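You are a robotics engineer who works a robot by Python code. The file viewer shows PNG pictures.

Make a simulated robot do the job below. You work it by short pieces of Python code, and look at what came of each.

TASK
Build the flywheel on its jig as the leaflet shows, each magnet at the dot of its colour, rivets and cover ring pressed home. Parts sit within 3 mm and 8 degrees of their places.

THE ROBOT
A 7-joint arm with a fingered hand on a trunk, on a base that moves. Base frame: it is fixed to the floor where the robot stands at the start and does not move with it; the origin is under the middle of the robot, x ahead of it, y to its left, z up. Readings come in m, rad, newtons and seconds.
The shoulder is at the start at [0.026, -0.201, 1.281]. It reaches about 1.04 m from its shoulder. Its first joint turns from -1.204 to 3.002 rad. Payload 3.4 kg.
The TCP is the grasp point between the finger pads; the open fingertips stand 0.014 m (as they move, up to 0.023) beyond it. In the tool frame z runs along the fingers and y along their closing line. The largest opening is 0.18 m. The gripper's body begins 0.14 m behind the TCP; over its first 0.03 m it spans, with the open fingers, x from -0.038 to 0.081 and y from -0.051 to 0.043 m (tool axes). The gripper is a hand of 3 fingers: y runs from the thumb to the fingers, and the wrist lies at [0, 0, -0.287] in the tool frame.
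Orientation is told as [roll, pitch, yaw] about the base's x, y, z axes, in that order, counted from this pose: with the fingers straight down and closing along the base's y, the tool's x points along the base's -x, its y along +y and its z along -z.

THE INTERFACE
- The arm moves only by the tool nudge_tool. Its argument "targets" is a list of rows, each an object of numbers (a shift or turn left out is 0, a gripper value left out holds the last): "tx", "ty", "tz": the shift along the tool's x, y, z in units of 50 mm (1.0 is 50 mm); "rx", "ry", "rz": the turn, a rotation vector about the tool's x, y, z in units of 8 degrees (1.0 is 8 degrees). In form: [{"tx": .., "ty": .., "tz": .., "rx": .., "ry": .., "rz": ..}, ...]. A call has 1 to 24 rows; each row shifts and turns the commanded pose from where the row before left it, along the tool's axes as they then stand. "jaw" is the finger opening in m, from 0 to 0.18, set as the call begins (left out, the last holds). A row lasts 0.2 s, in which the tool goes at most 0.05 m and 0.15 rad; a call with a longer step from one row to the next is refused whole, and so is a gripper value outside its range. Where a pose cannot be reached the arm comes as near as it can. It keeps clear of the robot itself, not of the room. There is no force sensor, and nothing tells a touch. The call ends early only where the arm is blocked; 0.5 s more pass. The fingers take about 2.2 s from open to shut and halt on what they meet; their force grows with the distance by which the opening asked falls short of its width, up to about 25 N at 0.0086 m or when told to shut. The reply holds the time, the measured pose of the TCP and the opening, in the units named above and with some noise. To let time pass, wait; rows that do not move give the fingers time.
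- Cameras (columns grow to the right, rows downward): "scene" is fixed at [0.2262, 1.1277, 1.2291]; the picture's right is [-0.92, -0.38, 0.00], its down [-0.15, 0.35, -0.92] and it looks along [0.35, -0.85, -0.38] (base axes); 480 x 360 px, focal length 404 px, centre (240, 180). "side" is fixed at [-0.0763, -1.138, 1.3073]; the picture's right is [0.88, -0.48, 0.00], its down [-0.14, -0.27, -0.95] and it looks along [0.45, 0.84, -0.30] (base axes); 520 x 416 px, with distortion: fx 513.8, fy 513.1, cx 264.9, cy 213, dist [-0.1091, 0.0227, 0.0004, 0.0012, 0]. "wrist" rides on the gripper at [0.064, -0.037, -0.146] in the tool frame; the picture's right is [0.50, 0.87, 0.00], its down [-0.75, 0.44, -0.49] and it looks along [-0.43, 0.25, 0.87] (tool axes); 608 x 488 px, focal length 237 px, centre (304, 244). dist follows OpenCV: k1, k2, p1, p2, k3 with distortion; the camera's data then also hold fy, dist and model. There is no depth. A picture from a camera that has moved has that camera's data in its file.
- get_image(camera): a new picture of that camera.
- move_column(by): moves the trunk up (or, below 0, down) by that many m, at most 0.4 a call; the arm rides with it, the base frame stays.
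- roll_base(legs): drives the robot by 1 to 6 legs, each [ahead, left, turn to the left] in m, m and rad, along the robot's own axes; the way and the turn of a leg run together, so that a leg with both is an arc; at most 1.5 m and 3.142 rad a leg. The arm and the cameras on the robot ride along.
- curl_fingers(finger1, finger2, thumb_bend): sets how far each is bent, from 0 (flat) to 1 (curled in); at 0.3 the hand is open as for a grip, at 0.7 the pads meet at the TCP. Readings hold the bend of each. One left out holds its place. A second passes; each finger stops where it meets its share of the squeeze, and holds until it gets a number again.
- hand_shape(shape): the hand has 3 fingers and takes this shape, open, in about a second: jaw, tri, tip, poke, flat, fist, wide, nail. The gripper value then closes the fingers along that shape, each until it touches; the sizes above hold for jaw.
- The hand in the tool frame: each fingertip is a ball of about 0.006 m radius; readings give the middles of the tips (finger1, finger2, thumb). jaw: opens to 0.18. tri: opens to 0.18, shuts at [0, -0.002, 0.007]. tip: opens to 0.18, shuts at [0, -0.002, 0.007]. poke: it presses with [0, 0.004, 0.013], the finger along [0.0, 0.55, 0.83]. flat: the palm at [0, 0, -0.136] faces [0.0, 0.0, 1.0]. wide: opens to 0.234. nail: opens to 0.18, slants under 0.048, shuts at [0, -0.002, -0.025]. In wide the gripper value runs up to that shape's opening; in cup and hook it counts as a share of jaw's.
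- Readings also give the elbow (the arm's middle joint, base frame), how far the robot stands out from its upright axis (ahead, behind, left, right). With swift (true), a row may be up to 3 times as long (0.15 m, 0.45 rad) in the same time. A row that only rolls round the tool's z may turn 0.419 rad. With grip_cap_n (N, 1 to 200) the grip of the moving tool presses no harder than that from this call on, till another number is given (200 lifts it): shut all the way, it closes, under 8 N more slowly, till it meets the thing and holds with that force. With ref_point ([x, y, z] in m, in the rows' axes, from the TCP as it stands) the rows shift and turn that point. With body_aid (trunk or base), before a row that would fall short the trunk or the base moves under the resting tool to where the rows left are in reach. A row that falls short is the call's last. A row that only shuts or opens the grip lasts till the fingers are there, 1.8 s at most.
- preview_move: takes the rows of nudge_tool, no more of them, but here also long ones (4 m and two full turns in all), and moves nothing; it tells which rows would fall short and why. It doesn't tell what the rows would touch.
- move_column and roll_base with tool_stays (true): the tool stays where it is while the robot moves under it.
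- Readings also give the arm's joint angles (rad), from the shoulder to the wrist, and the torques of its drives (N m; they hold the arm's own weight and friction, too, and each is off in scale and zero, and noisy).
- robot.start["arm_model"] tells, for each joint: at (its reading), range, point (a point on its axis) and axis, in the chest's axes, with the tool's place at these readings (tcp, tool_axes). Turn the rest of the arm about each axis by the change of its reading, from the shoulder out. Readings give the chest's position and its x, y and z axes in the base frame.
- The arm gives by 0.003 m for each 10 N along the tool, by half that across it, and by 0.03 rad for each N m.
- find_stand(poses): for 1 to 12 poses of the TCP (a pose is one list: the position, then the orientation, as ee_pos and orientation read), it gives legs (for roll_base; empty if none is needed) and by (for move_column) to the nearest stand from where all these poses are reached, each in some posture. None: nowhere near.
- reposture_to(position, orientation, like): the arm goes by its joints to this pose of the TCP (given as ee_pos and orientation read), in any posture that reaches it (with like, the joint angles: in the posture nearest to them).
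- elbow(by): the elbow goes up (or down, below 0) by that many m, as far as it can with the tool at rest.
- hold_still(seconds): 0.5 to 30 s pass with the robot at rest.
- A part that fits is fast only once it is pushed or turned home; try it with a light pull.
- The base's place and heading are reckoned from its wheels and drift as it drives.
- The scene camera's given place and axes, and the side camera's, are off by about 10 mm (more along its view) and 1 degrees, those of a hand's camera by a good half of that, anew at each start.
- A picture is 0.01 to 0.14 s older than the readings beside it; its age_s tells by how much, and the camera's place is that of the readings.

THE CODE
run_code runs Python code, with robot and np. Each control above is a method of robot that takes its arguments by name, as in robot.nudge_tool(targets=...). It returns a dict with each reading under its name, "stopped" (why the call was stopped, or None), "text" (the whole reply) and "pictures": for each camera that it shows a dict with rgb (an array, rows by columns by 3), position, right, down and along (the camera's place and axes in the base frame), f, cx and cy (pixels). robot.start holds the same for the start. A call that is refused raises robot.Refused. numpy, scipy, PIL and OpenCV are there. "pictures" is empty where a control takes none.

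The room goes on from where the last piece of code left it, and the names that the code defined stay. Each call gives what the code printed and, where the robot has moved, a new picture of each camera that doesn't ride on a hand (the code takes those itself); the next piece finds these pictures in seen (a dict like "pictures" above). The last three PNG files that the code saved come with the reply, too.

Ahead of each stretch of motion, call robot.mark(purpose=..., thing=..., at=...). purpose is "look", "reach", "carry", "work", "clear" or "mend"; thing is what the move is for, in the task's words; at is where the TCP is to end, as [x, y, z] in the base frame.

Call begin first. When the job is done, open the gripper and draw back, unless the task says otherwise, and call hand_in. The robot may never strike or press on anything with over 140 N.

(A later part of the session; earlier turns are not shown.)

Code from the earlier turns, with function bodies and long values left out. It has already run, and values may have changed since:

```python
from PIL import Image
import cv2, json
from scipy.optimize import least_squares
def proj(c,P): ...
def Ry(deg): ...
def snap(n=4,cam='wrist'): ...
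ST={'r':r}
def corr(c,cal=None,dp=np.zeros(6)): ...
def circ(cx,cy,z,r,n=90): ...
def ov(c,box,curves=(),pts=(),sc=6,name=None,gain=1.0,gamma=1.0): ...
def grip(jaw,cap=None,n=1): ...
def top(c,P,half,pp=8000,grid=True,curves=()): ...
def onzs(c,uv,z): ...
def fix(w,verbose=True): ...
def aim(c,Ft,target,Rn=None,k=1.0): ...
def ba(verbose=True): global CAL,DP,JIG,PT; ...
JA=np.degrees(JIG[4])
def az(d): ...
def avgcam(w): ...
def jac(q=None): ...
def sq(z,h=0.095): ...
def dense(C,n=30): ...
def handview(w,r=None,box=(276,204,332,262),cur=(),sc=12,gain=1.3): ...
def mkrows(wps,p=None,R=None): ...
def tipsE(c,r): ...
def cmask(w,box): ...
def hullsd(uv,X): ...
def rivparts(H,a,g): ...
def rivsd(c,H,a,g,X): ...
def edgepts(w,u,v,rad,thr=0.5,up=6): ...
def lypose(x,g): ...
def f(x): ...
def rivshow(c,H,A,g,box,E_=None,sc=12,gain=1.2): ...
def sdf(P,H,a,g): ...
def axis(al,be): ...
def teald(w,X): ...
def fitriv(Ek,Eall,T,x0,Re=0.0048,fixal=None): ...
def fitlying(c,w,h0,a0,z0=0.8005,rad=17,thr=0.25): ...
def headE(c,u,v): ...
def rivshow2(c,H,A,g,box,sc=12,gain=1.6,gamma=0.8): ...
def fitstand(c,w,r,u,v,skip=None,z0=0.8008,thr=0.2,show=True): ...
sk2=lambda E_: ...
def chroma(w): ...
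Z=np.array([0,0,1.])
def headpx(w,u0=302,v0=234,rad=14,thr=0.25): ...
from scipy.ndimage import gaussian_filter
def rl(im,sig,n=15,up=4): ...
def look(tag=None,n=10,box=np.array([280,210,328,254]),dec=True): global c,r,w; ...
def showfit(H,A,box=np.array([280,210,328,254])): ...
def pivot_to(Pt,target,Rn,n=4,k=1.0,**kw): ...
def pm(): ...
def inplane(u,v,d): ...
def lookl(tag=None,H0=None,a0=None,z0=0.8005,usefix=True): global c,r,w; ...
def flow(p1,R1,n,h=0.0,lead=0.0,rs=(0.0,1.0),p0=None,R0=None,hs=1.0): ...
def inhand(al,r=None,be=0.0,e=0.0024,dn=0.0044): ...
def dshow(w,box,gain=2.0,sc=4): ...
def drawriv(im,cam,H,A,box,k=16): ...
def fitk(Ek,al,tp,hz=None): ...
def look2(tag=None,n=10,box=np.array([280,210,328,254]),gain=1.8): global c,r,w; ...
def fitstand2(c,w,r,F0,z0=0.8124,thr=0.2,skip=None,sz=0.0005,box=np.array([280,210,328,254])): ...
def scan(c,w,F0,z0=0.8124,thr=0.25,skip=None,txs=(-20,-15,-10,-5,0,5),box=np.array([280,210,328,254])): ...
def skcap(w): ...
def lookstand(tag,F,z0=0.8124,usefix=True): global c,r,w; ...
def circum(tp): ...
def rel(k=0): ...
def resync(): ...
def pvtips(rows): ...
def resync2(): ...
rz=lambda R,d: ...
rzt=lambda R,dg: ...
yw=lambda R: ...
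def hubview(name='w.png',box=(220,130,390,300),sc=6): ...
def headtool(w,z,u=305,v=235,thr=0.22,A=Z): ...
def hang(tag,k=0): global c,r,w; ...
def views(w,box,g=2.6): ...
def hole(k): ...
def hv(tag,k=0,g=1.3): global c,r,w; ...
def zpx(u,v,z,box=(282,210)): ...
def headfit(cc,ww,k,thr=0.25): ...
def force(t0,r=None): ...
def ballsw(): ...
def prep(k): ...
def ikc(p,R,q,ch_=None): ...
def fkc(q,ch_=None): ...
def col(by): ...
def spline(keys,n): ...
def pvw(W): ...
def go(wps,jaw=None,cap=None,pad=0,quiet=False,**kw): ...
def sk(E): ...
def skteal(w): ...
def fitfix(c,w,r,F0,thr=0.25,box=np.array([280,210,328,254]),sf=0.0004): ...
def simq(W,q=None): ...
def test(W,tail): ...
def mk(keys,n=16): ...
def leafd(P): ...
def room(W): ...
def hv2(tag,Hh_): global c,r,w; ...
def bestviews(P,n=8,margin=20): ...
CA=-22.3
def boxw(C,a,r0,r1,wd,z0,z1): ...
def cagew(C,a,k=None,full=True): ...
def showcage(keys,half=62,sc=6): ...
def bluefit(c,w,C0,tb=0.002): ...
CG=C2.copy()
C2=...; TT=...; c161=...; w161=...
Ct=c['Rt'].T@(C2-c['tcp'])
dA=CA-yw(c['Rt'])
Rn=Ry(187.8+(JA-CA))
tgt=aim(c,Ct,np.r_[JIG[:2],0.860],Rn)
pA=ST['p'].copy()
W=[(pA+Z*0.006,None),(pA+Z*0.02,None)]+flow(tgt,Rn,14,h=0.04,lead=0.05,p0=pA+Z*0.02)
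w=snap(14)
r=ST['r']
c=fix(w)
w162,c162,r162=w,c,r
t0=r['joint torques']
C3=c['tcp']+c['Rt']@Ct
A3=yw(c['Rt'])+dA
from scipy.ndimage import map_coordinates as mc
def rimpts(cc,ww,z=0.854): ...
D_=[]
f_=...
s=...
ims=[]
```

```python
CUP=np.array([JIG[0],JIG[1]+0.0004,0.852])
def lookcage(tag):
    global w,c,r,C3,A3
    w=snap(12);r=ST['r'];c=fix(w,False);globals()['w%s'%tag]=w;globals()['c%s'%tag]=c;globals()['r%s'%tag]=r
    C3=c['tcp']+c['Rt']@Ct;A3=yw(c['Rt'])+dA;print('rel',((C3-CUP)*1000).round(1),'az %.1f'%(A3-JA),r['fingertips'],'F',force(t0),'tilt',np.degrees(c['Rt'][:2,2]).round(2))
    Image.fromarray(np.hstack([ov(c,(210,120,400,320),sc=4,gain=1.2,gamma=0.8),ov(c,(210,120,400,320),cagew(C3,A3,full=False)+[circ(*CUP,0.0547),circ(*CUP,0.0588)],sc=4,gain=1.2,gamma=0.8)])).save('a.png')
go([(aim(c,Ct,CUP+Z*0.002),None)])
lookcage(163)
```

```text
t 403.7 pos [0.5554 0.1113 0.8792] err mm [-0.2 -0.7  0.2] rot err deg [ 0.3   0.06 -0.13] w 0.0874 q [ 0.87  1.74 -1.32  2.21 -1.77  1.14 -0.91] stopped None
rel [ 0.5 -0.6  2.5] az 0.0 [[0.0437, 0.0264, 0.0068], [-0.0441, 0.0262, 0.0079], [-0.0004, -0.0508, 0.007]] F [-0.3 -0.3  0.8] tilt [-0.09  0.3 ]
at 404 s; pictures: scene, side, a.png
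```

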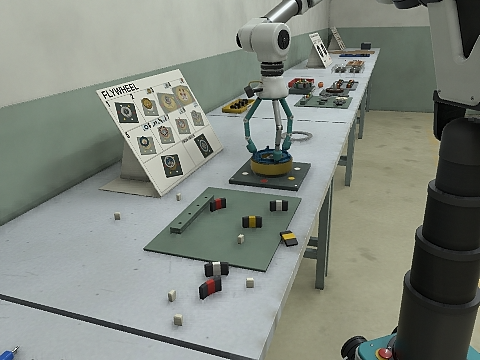

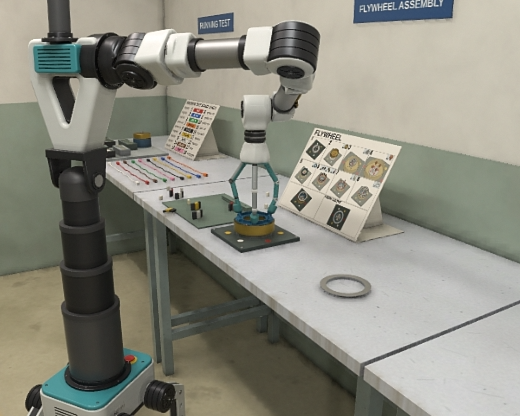

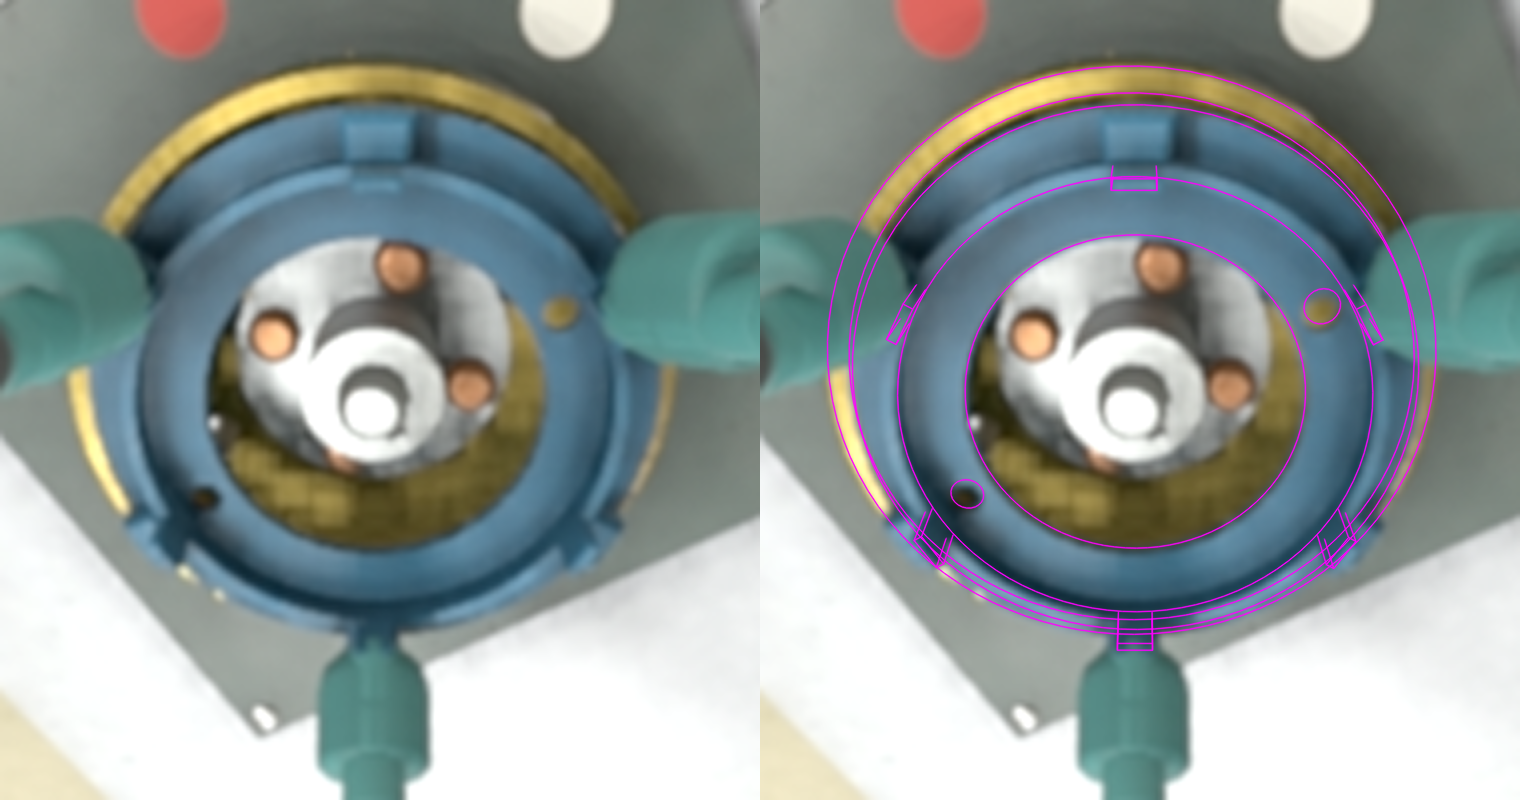

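```python
def bluefit2(c,w,C0,tb=0.002):
    im=w['rgb'];bl=im[...,2]-im[...,0];Pn=[]
    for a in range(0,360,4):
        rr=np.linspace(0.029,0.036,29);uv=proj(c,C0+Z*tb+rr[:,None]*az(a));b=mc(bl,[uv[:,1]-0.5,uv[:,0]-0.5],order=1)
        lo,hi=b[:5].mean(),b[-5:].mean()
        if hi-lo<20: continue
        th=(lo+hi)/2;i=np.argmax(b>th)
        if i>0:Pn.append(C0[:2]+az(a)[:2]*np.interp(th,[b[i-1],b[i]],[rr[i-1],rr[i]]))
    Pn=np.array(Pn);s=least_squares(lambda x:(np.linalg.norm(Pn-x[:2],axis=1)-x[2])/0.0003,np.r_[C0[:2],0.0325],loss='soft_l1',x_scale=0.001)
    print('n',len(Pn),'shift',((s.x[:2]-C0[:2])*1000).round(2),'R %.4f rms %.2f'%(s.x[2],0.3*np.sqrt(np.mean(s.fun**2))));return np.r_[s.x[:2],C0[2]]
bluefit2(c161,w161,c161['tcp']+c161['Rt']@Ct);bluefit2(c162,w162,c162['tcp']+c162['Rt']@Ct);C4=bluefit2(c,w,C3);print((C4-CUP)*1000)
Pi,Po=rimpts(c,w,0.852);s=least_squares(lambda x:np.r_[(np.linalg.norm(onzs(c,Po,0.852)[:,:2]-x[:2],axis=1)-x[2])/0.0003,(x[2]-0.0588)/0.0001],np.r_[JIG[:2],0.0588],loss='soft_l1',x_scale=0.001);print(len(Po),(s.x[:2]-CUP[:2])*1000,s.x[2])
Image.fromarray(top(c,C3+Z*0.002,0.064,8000,curves=[circ(C4[0],C4[1],0,0.0324)]+[circ(*(C4+az(JA+a)*0.0392),0.0033) for a in (0,180)])).save('a.png')
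```

```text
n 90 shift [-0.53 -0.44] R 0.0330 rms 0.09
n 90 shift [-0.12 -0.11] R 0.0324 rms 0.34
n 90 shift [-0.15 -0.37] R 0.0323 rms 0.31
[ 0.3976 -0.9942  2.4578]
34 [ 0.0325 -0.137 ] 0.058881528316838065
at 404 s; pictures: a.png
```

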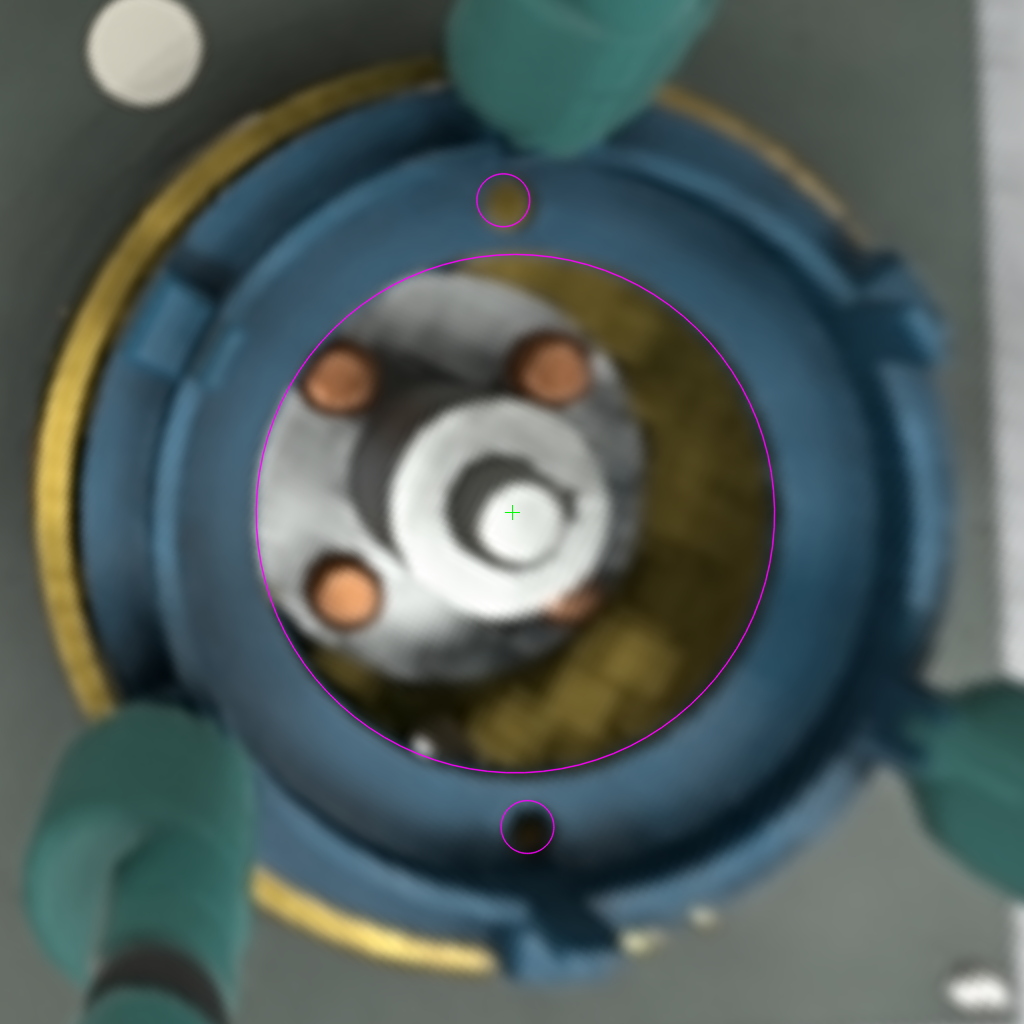

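```python
Ct=c['Rt'].T@(C4-c['tcp']);pA=ST['p'].copy();d_=np.array([-0.0004,0.0012,0])
go([(pA+d_-Z*0.0008,None)],quiet=True);lookcage(164)
e_=(C3-CUP)[:2]
if np.linalg.norm(e_)<0.00075:
    pA=ST['p'].copy();go([(pA-Z*0.002,None),(pA-Z*0.005,None)]);lookcage(165)
```

```text
rel [0.1 0.1 0.8] az 0.0 [[0.0437, 0.0264, 0.0068], [-0.0441, 0.0262, 0.0079], [-0.0004, -0.0508, 0.007]] F [-0.1 -0.3  1.6] tilt [-0.03  0.39]
t 405.2 pos [0.5565 0.1144 0.8731] err mm [ 1.3  1.2 -0.1] rot err deg [ 0.36 -0.04 -0.02] w 0.0874 q [ 0.86  1.73 -1.32  2.2  -1.78  1.13 -0.91] stopped None
rel [ 0.9 -0.  -4. ] az 0.1 [[0.043, 0.0257, 0.006], [-0.0441, 0.0262, 0.0079], [-0.0004, -0.0508, 0.007]] F [-0.1 -0.2  0.2] tilt [0.02 0.38]
at 405 s; pictures: scene, side, a.png
```

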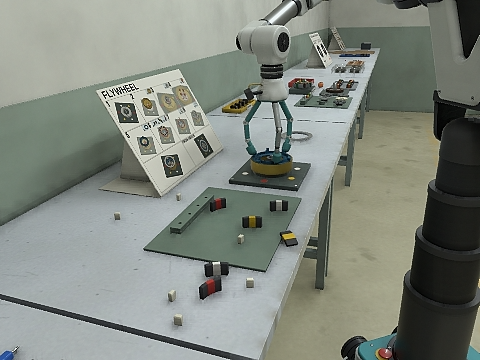

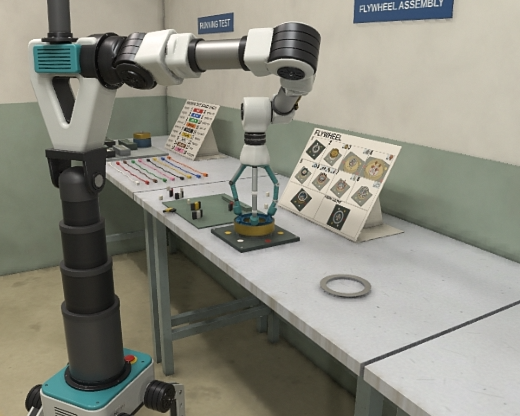

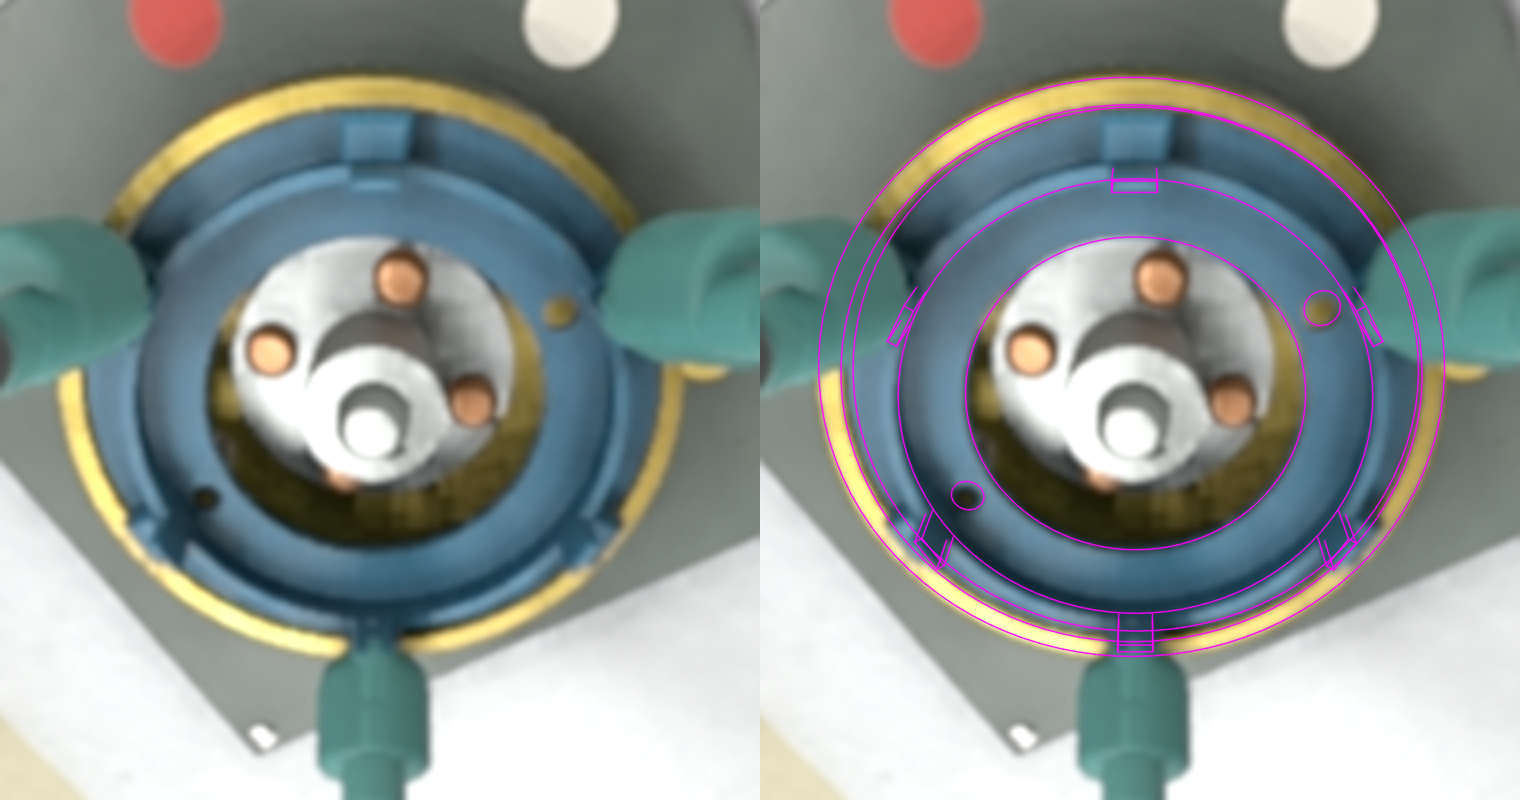

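```python
pA=ST['p'].copy();go([(pA+np.array([-0.0005,0,-0.003]),None),(pA+np.array([-0.0006,0,-0.0055]),None)]);lookcage(166)
print((ballsw()[:,2]-0.852)*1000)
if abs(A3-JA)<0.7 and np.linalg.norm((C3-CUP)[:2])<0.0013:
    robot.mark(purpose='clear',thing='cage',at=list(ST['p']))
    grip(0.098,8)
    w=snap(12);r=ST['r'];c=fix(w);w167,c167,r167=w,c,r
    CF=np.r_[CUP[:2],0.826]
    Image.fromarray(np.hstack([ov(c,(210,120,400,320),sc=4,gain=1.2,gamma=0.8),ov(c,(210,120,400,320),cagew(CF,JA,full=False)+[circ(*CUP,0.0547),circ(*CUP,0.0588)],sc=4,gain=1.2,gamma=0.8)])).save('b.png')
```

```text
t 405.9 pos [0.5558 0.1136 0.8683] err mm [1.2 0.4 0.6] rot err deg [ 0.36 -0.04 -0.02] w 0.0874 q [ 0.86  1.72 -1.33  2.2  -1.79  1.12 -0.9 ] stopped None
rel [ 0.   1.  -9.6] az 0.1 [[0.043, 0.0257, 0.006], [-0.0441, 0.0262, 0.0079], [-0.0004, -0.0508, 0.007]] F [-0.3 -0.1  0.6] tilt [0.03 0.15]
[8.3599 6.2806 7.42  ]
t 407.0 pos [0.5559 0.1135 0.8684] err mm [1.3 0.3 0.7] rot err deg [ 0.36 -0.04 -0.02] w 0.0976 q [ 0.86  1.72 -1.33  2.2  -1.79  1.12 -0.9 ] stopped None
tips [[0.0475, 0.0284, 0.0069], [-0.0482, 0.0281, 0.0069], [-0.0008, -0.0558, 0.0071]] [0.48, 0.48, 0.48]
fix {'dWf': 48, 'dR1': 48} dp [ 0.2  0.2  1.5  0.3  0.2 -0.7] rd 0.0088 rms 0.19 tcp [0.5563 0.1148 0.8664]
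at 407 s; pictures: scene, side, a.png, b.png
```

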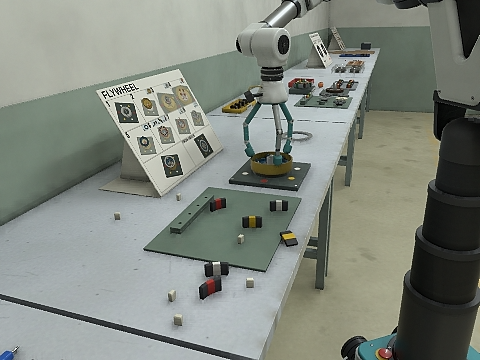

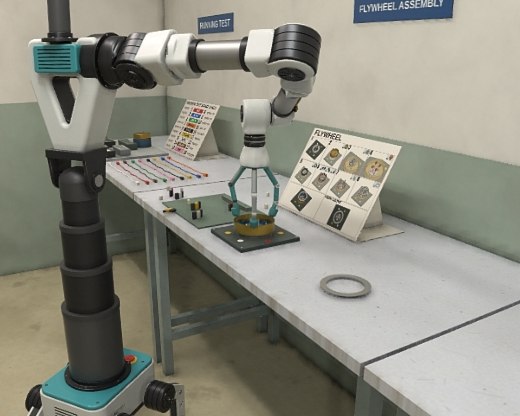

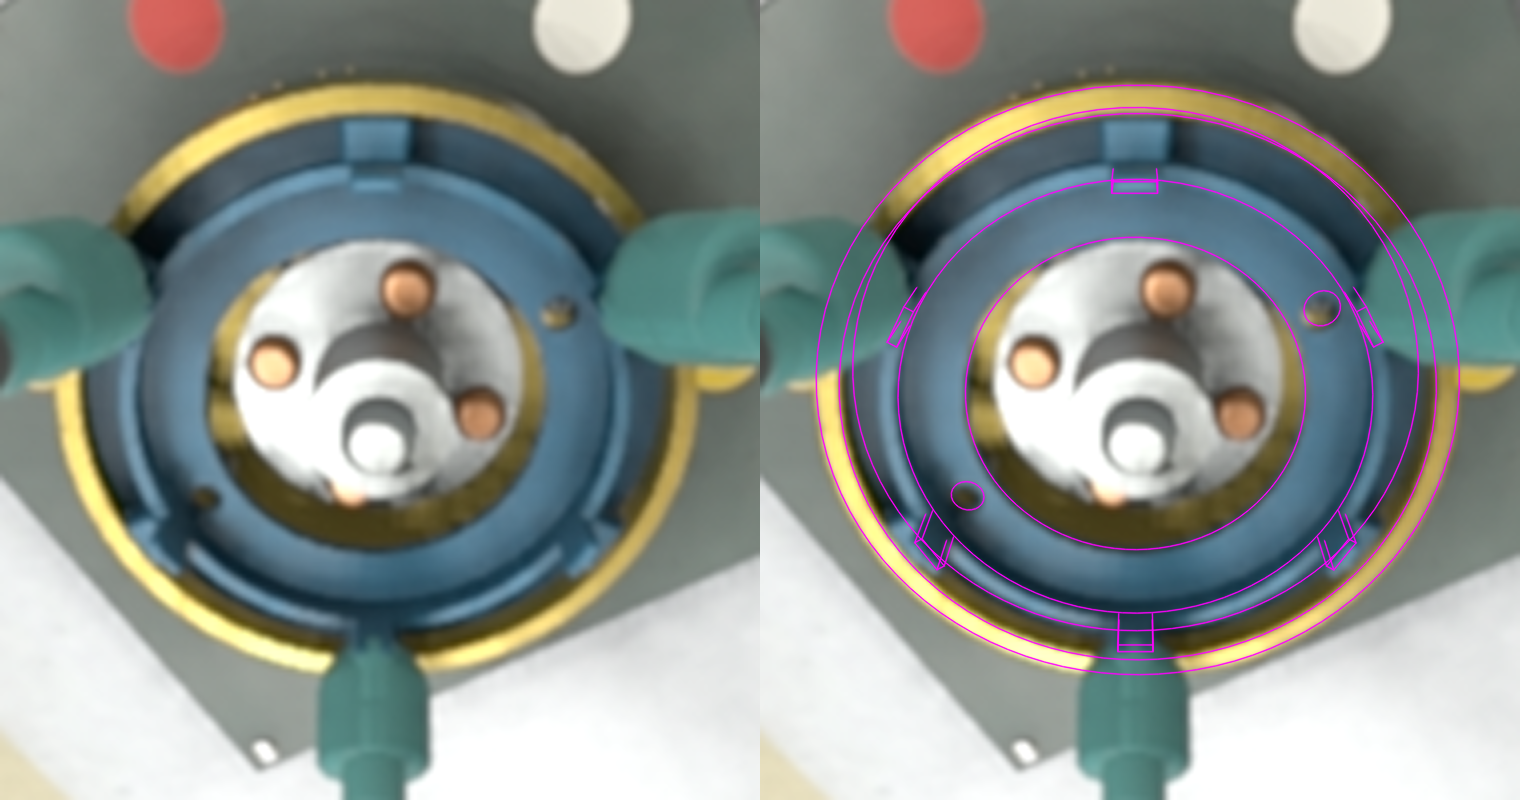

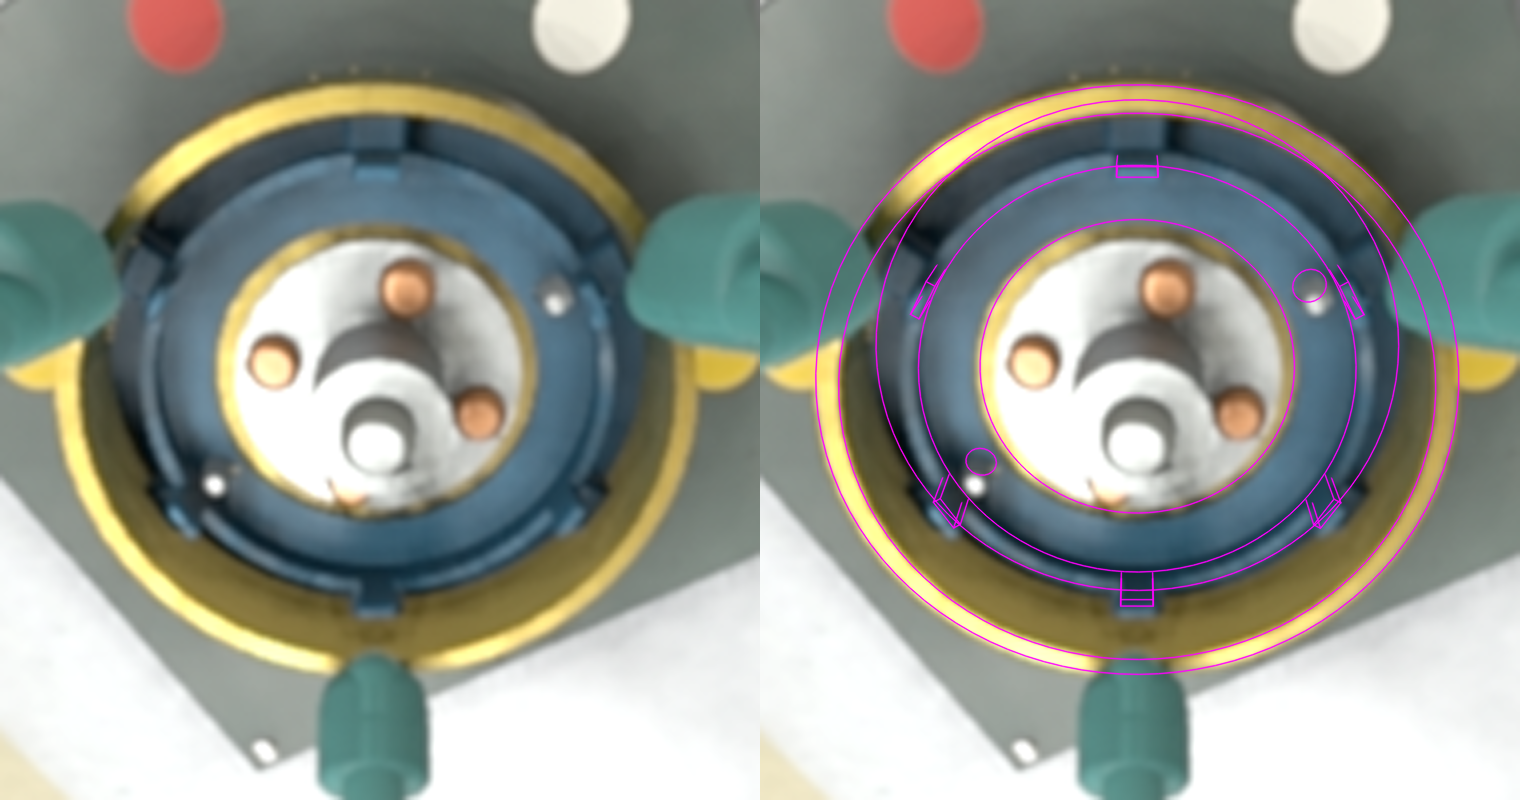

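```python
for z in (0.825,0.826,0.827,0.828): print(z,end=' ');bluefit2(c,w,np.r_[CUP[:2],z])
MAG={'W1':(0.468,0.335,0.806),'Y1':(0.50,0.43,0.806),'R1':(0.605,0.377,0.806),'W2':(0.50,0.60,0.8005),'R2':(0.488,0.655,0.8005),'Y2':(0.413,0.44,0.8005)}
for k,P in MAG.items(): print(k,bestviews(np.array(P)+Z*0.01,10))
```

```text
0.825 n 81 shift [-0.91 -1.28] R 0.0337 rms 0.43
0.826 n 90 shift [-0.79 -0.99] R 0.0336 rms 0.39
0.827 n 90 shift [-0.56 -0.6 ] R 0.0334 rms 0.33
0.828 n 90 shift [-0.3  -0.17] R 0.0332 rms 0.27
W1 [(0.143, 'w21', 415, 137), (0.143, 'w22', 415, 137), (0.164, 'w20', 400, 136), (0.172, 'w32', 513, 175), (0.189, 'w23', 407, 153), (0.217, 'w131', 22, 243), (0.23, 'w109', 23, 211), (0.241, 'w37', 38, 273), (0.25, 'w42', 82, 344), (0.26, 'w125', 142, 342)]
Y1 [(0.166, 'w34', 243, 155), (0.181, 'w36', 22, 217), (0.188, 'w21', 440, 263), (0.188, 'w22', 440, 262), (0.192, 'w32', 378, 226), (0.2, 'w37', 54, 196), (0.203, 'w42', 68, 271), (0.209, 'w20', 426, 249), (0.23, 'w43', 132, 362), (0.235, 'w23', 428, 251)]
R1 [(0.135, 'w32', 353, 47), (0.151, 'w34', 59, 107), (0.2, 'w38', 141, 312), (0.2, 'w39', 142, 313), (0.2, 'w40', 142, 313), (0.204, 'w21', 298, 293), (0.205, 'w22', 298, 293), (0.212, 'w127', 23, 234), (0.222, 'w36', 164, 298), (0.223, 'w110', 41, 227)]
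W2 [(0.25, 'w135', 483, 372), (0.25, 'w136', 482, 372), (0.253, 'w34', 299, 318), (0.255, 'w21', 512, 356), (0.255, 'w22', 511, 356), (0.255, 'w32', 243, 321), (0.276, 'w20', 495, 339), (0.278, 'w134', 445, 369), (0.302, 'w23', 491, 332), (0.361, 'w2', 494, 452)]
R2 [(0.271, 'w21', 540, 374), (0.271, 'w22', 540, 374), (0.275, 'w135', 444, 398), (0.275, 'w136', 444, 398), (0.278, 'w32', 220, 348), (0.278, 'w34', 320, 349), (0.292, 'w20', 523, 356), (0.302, 'w134', 410, 391), (0.318, 'w23', 516, 349), (0.421, 'w33', 101, 436)]
Y2 [(0.166, 'w34', 368, 139), (0.167, 'w21', 557, 198), (0.167, 'w22', 557, 197), (0.188, 'w20', 528, 190), (0.214, 'w23', 519, 199), (0.233, 'w32', 417, 289), (0.252, 'w43', 71, 376), (0.302, 'w130', 93, 377), (0.303, 'w125', 95, 378), (0.304, 'w119', 95, 379)]
at 407 s; pictures: none, as the robot has not moved
```

```python
box=(222,130,388,295)
A_=ov(c167,box,sc=9,gain=1.5,gamma=0.7)
B_=ov(c167,box,cagew(np.r_[CUP[:2],0.828],JA)+[circ(JIG[0]+0.0001,JIG[1]-0.0003,0.831,0.029)],sc=9,gain=1.5,gamma=0.7)
Image.fromarray(A_).save('a.png');Image.fromarray(B_).save('b.png')
C6=c166['tcp']+c166['Rt']@Ct
Image.fromarray(ov(c166,box,cagew(C6,JA),sc=9,gain=1.5,gamma=0.7)).save('c.png')
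```

```text
at 407 s; pictures: a.png, b.png, c.png
```

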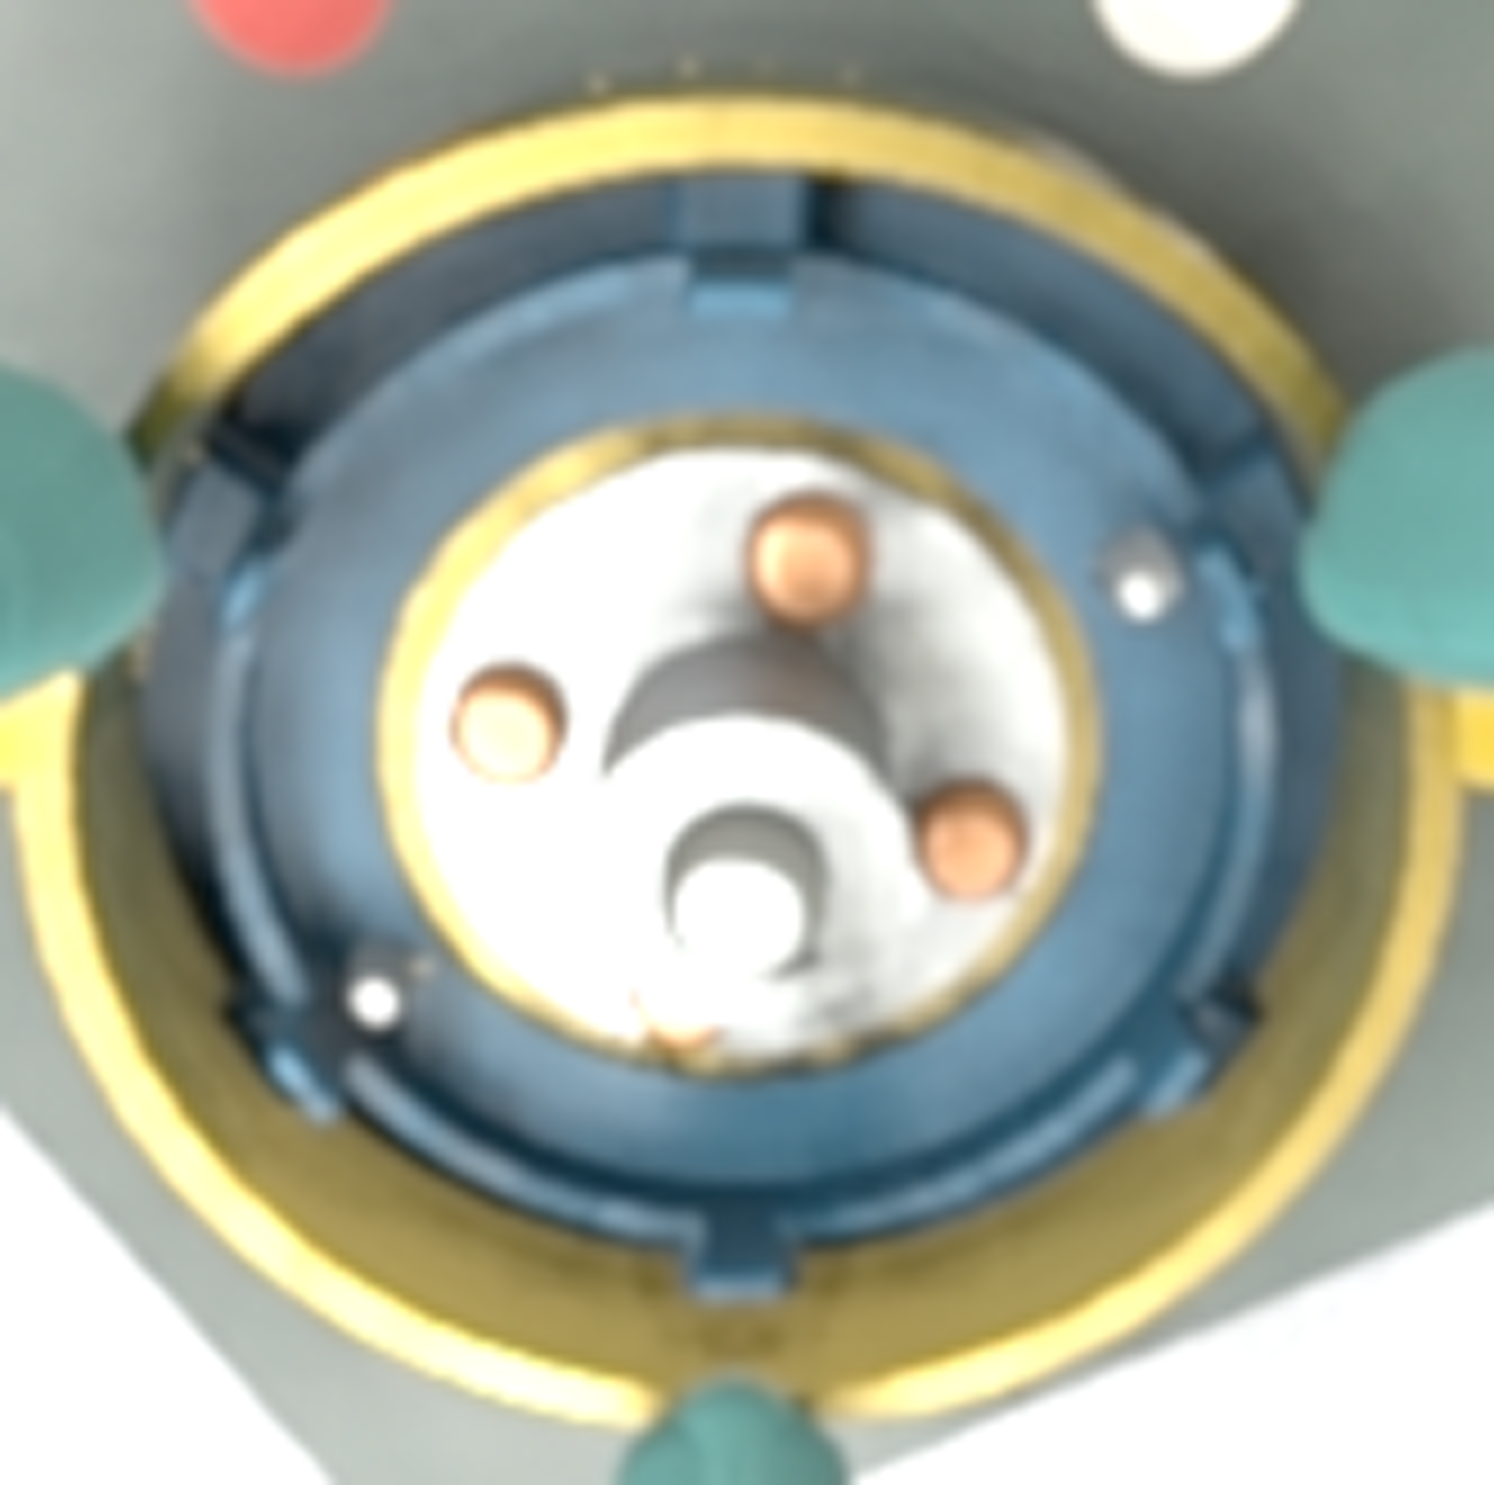

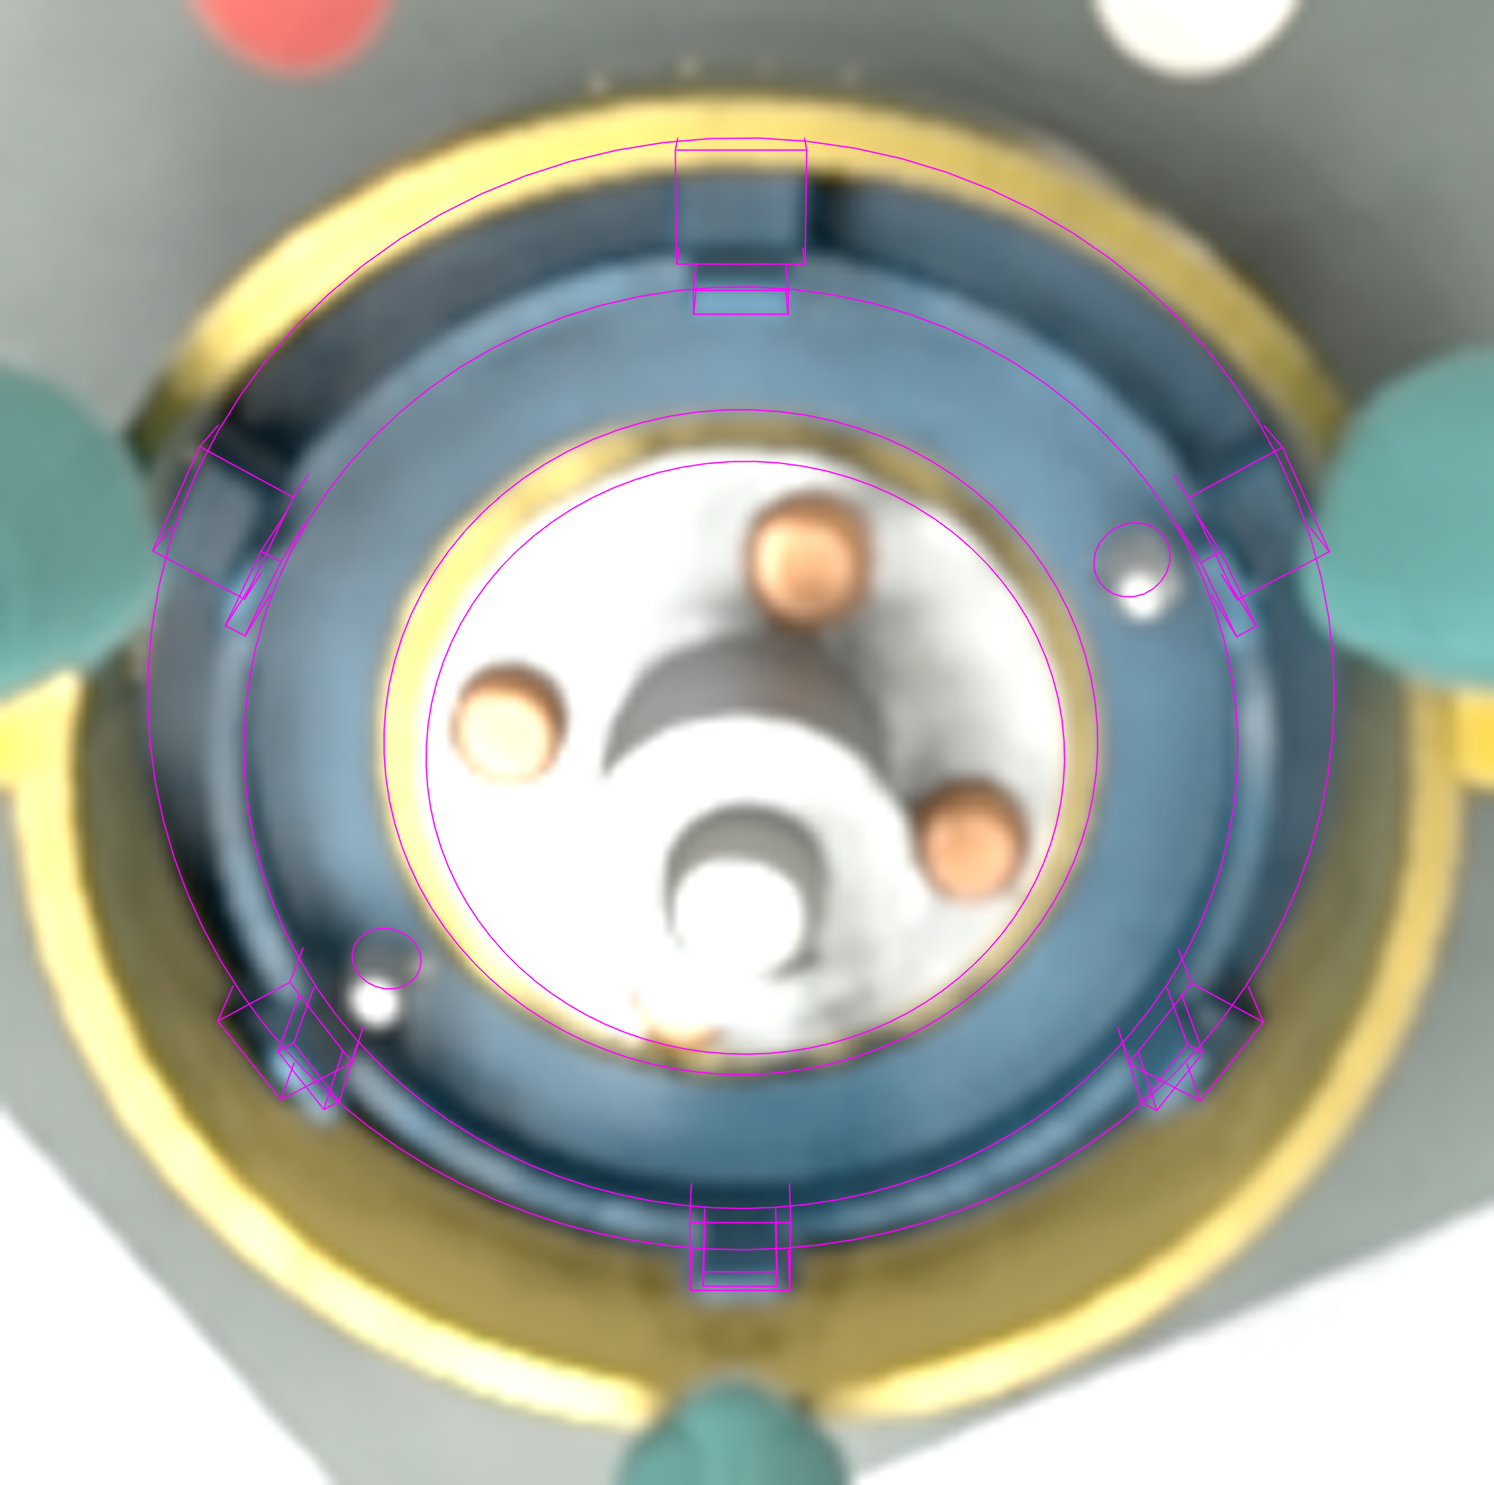

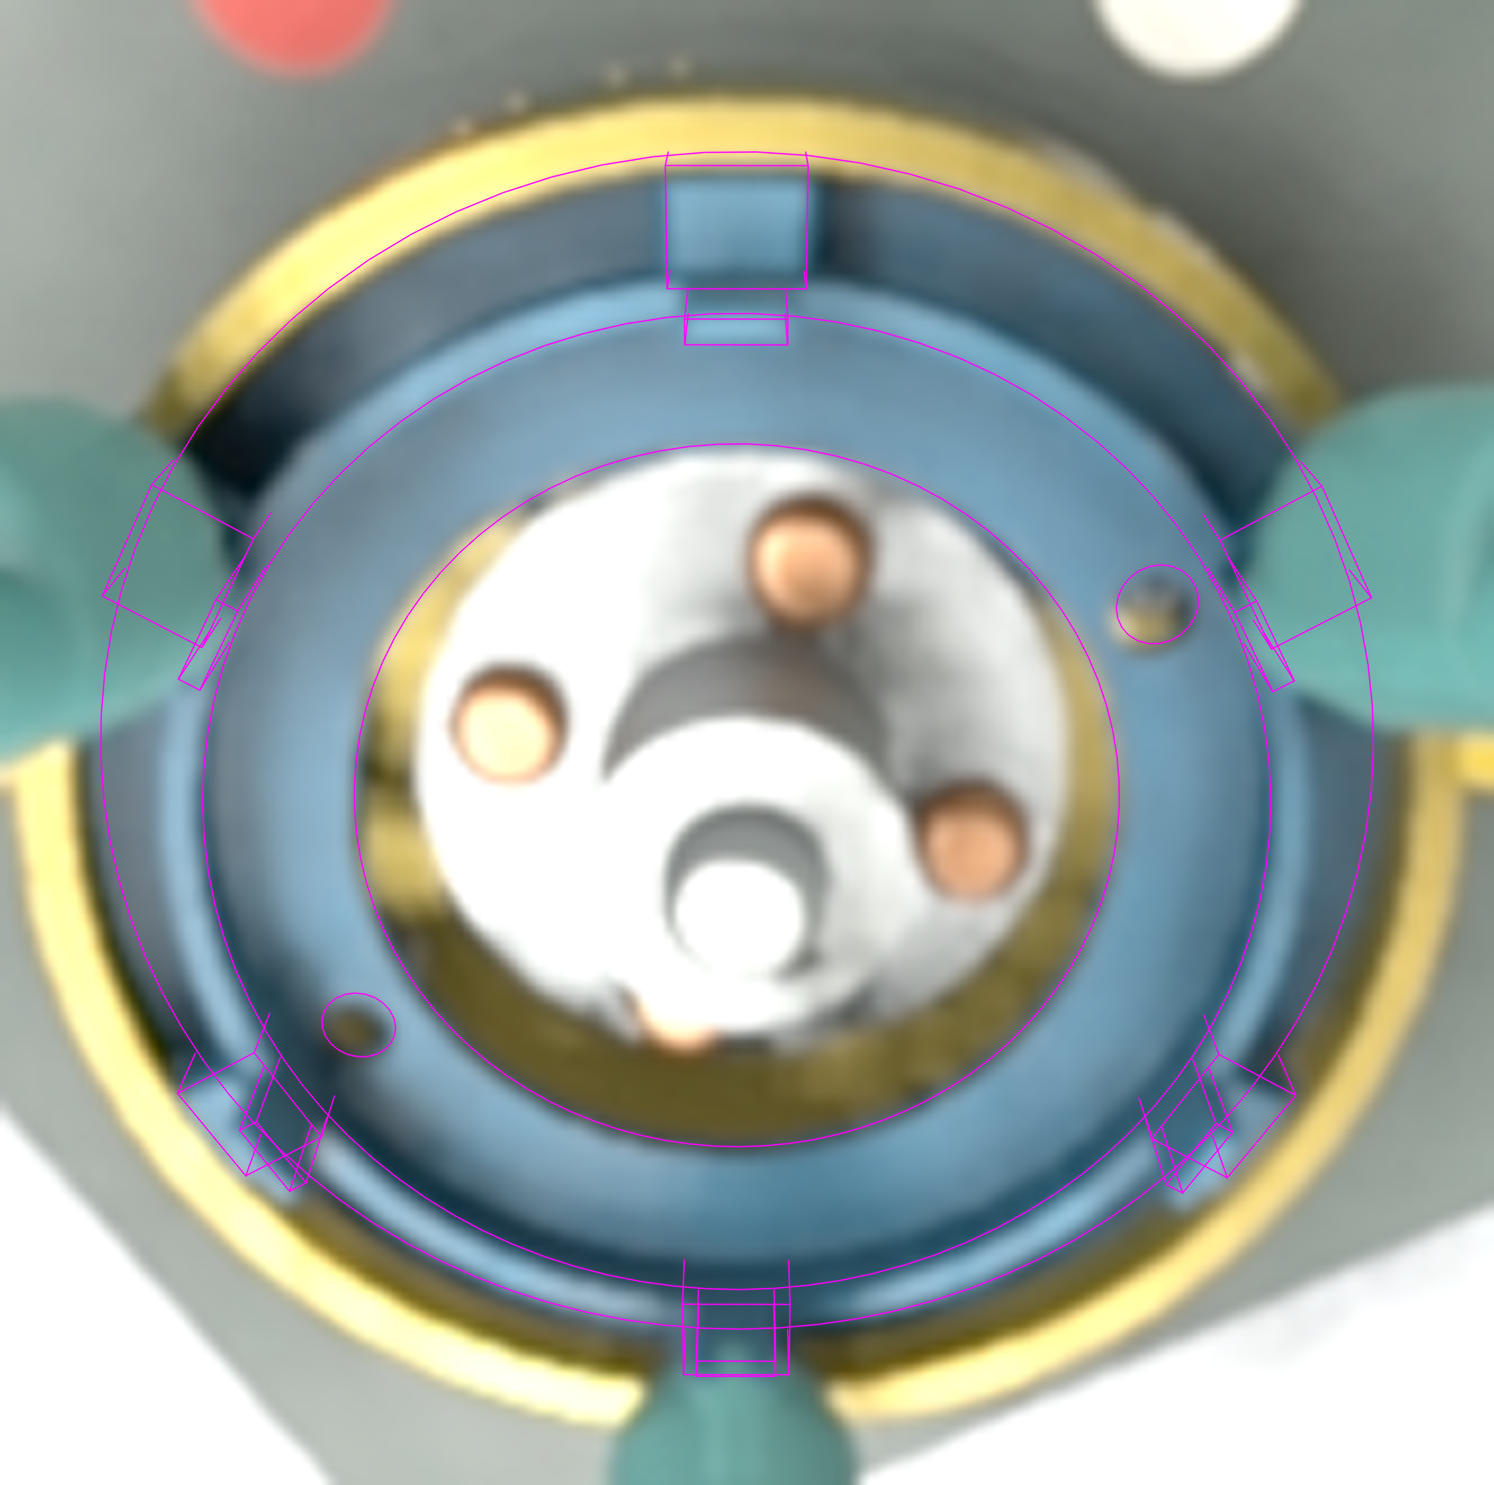

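```python
def crops(P,keys,half=36,sc=7,curves=(),gain=1.2):
    ims=[]
    for k in keys:
        cc=corr(globals()[k]);u,v=proj(cc,P)[0];u=int(min(max(u,half),608-half));v=int(min(max(v,half),488-half))
        im=ov(cc,(u-half,v-half,u+half,v+half),curves,sc=sc,gain=gain,gamma=0.7);cv2.putText(im,k,(5,20),0,0.7,(255,0,0),2);ims.append(im)
    return np.hstack(ims)
Image.fromarray(np.vstack([crops(np.array(MAG['W1'])+Z*0.01,['w21','w32','w42'],50,5),crops(np.array(MAG['Y1'])+Z*0.01,['w34','w21','w32'],50,5),crops(np.array(MAG['R1'])+Z*0.01,['w32','w34','w21'],50,5)])).save('a.png')
Image.fromarray(np.vstack([crops(np.array(MAG['Y2'])+Z*0.005,['w34','w21','w32'],50,5),crops(np.array(MAG['W2'])+Z*0.01,['w135','w34','w32'],50,5),crops(np.array(MAG['R2'])+Z*0.01,['w135','w34','w32'],50,5)])).save('b.png')
```

```text
at 407 s; pictures: a.png, b.png
```

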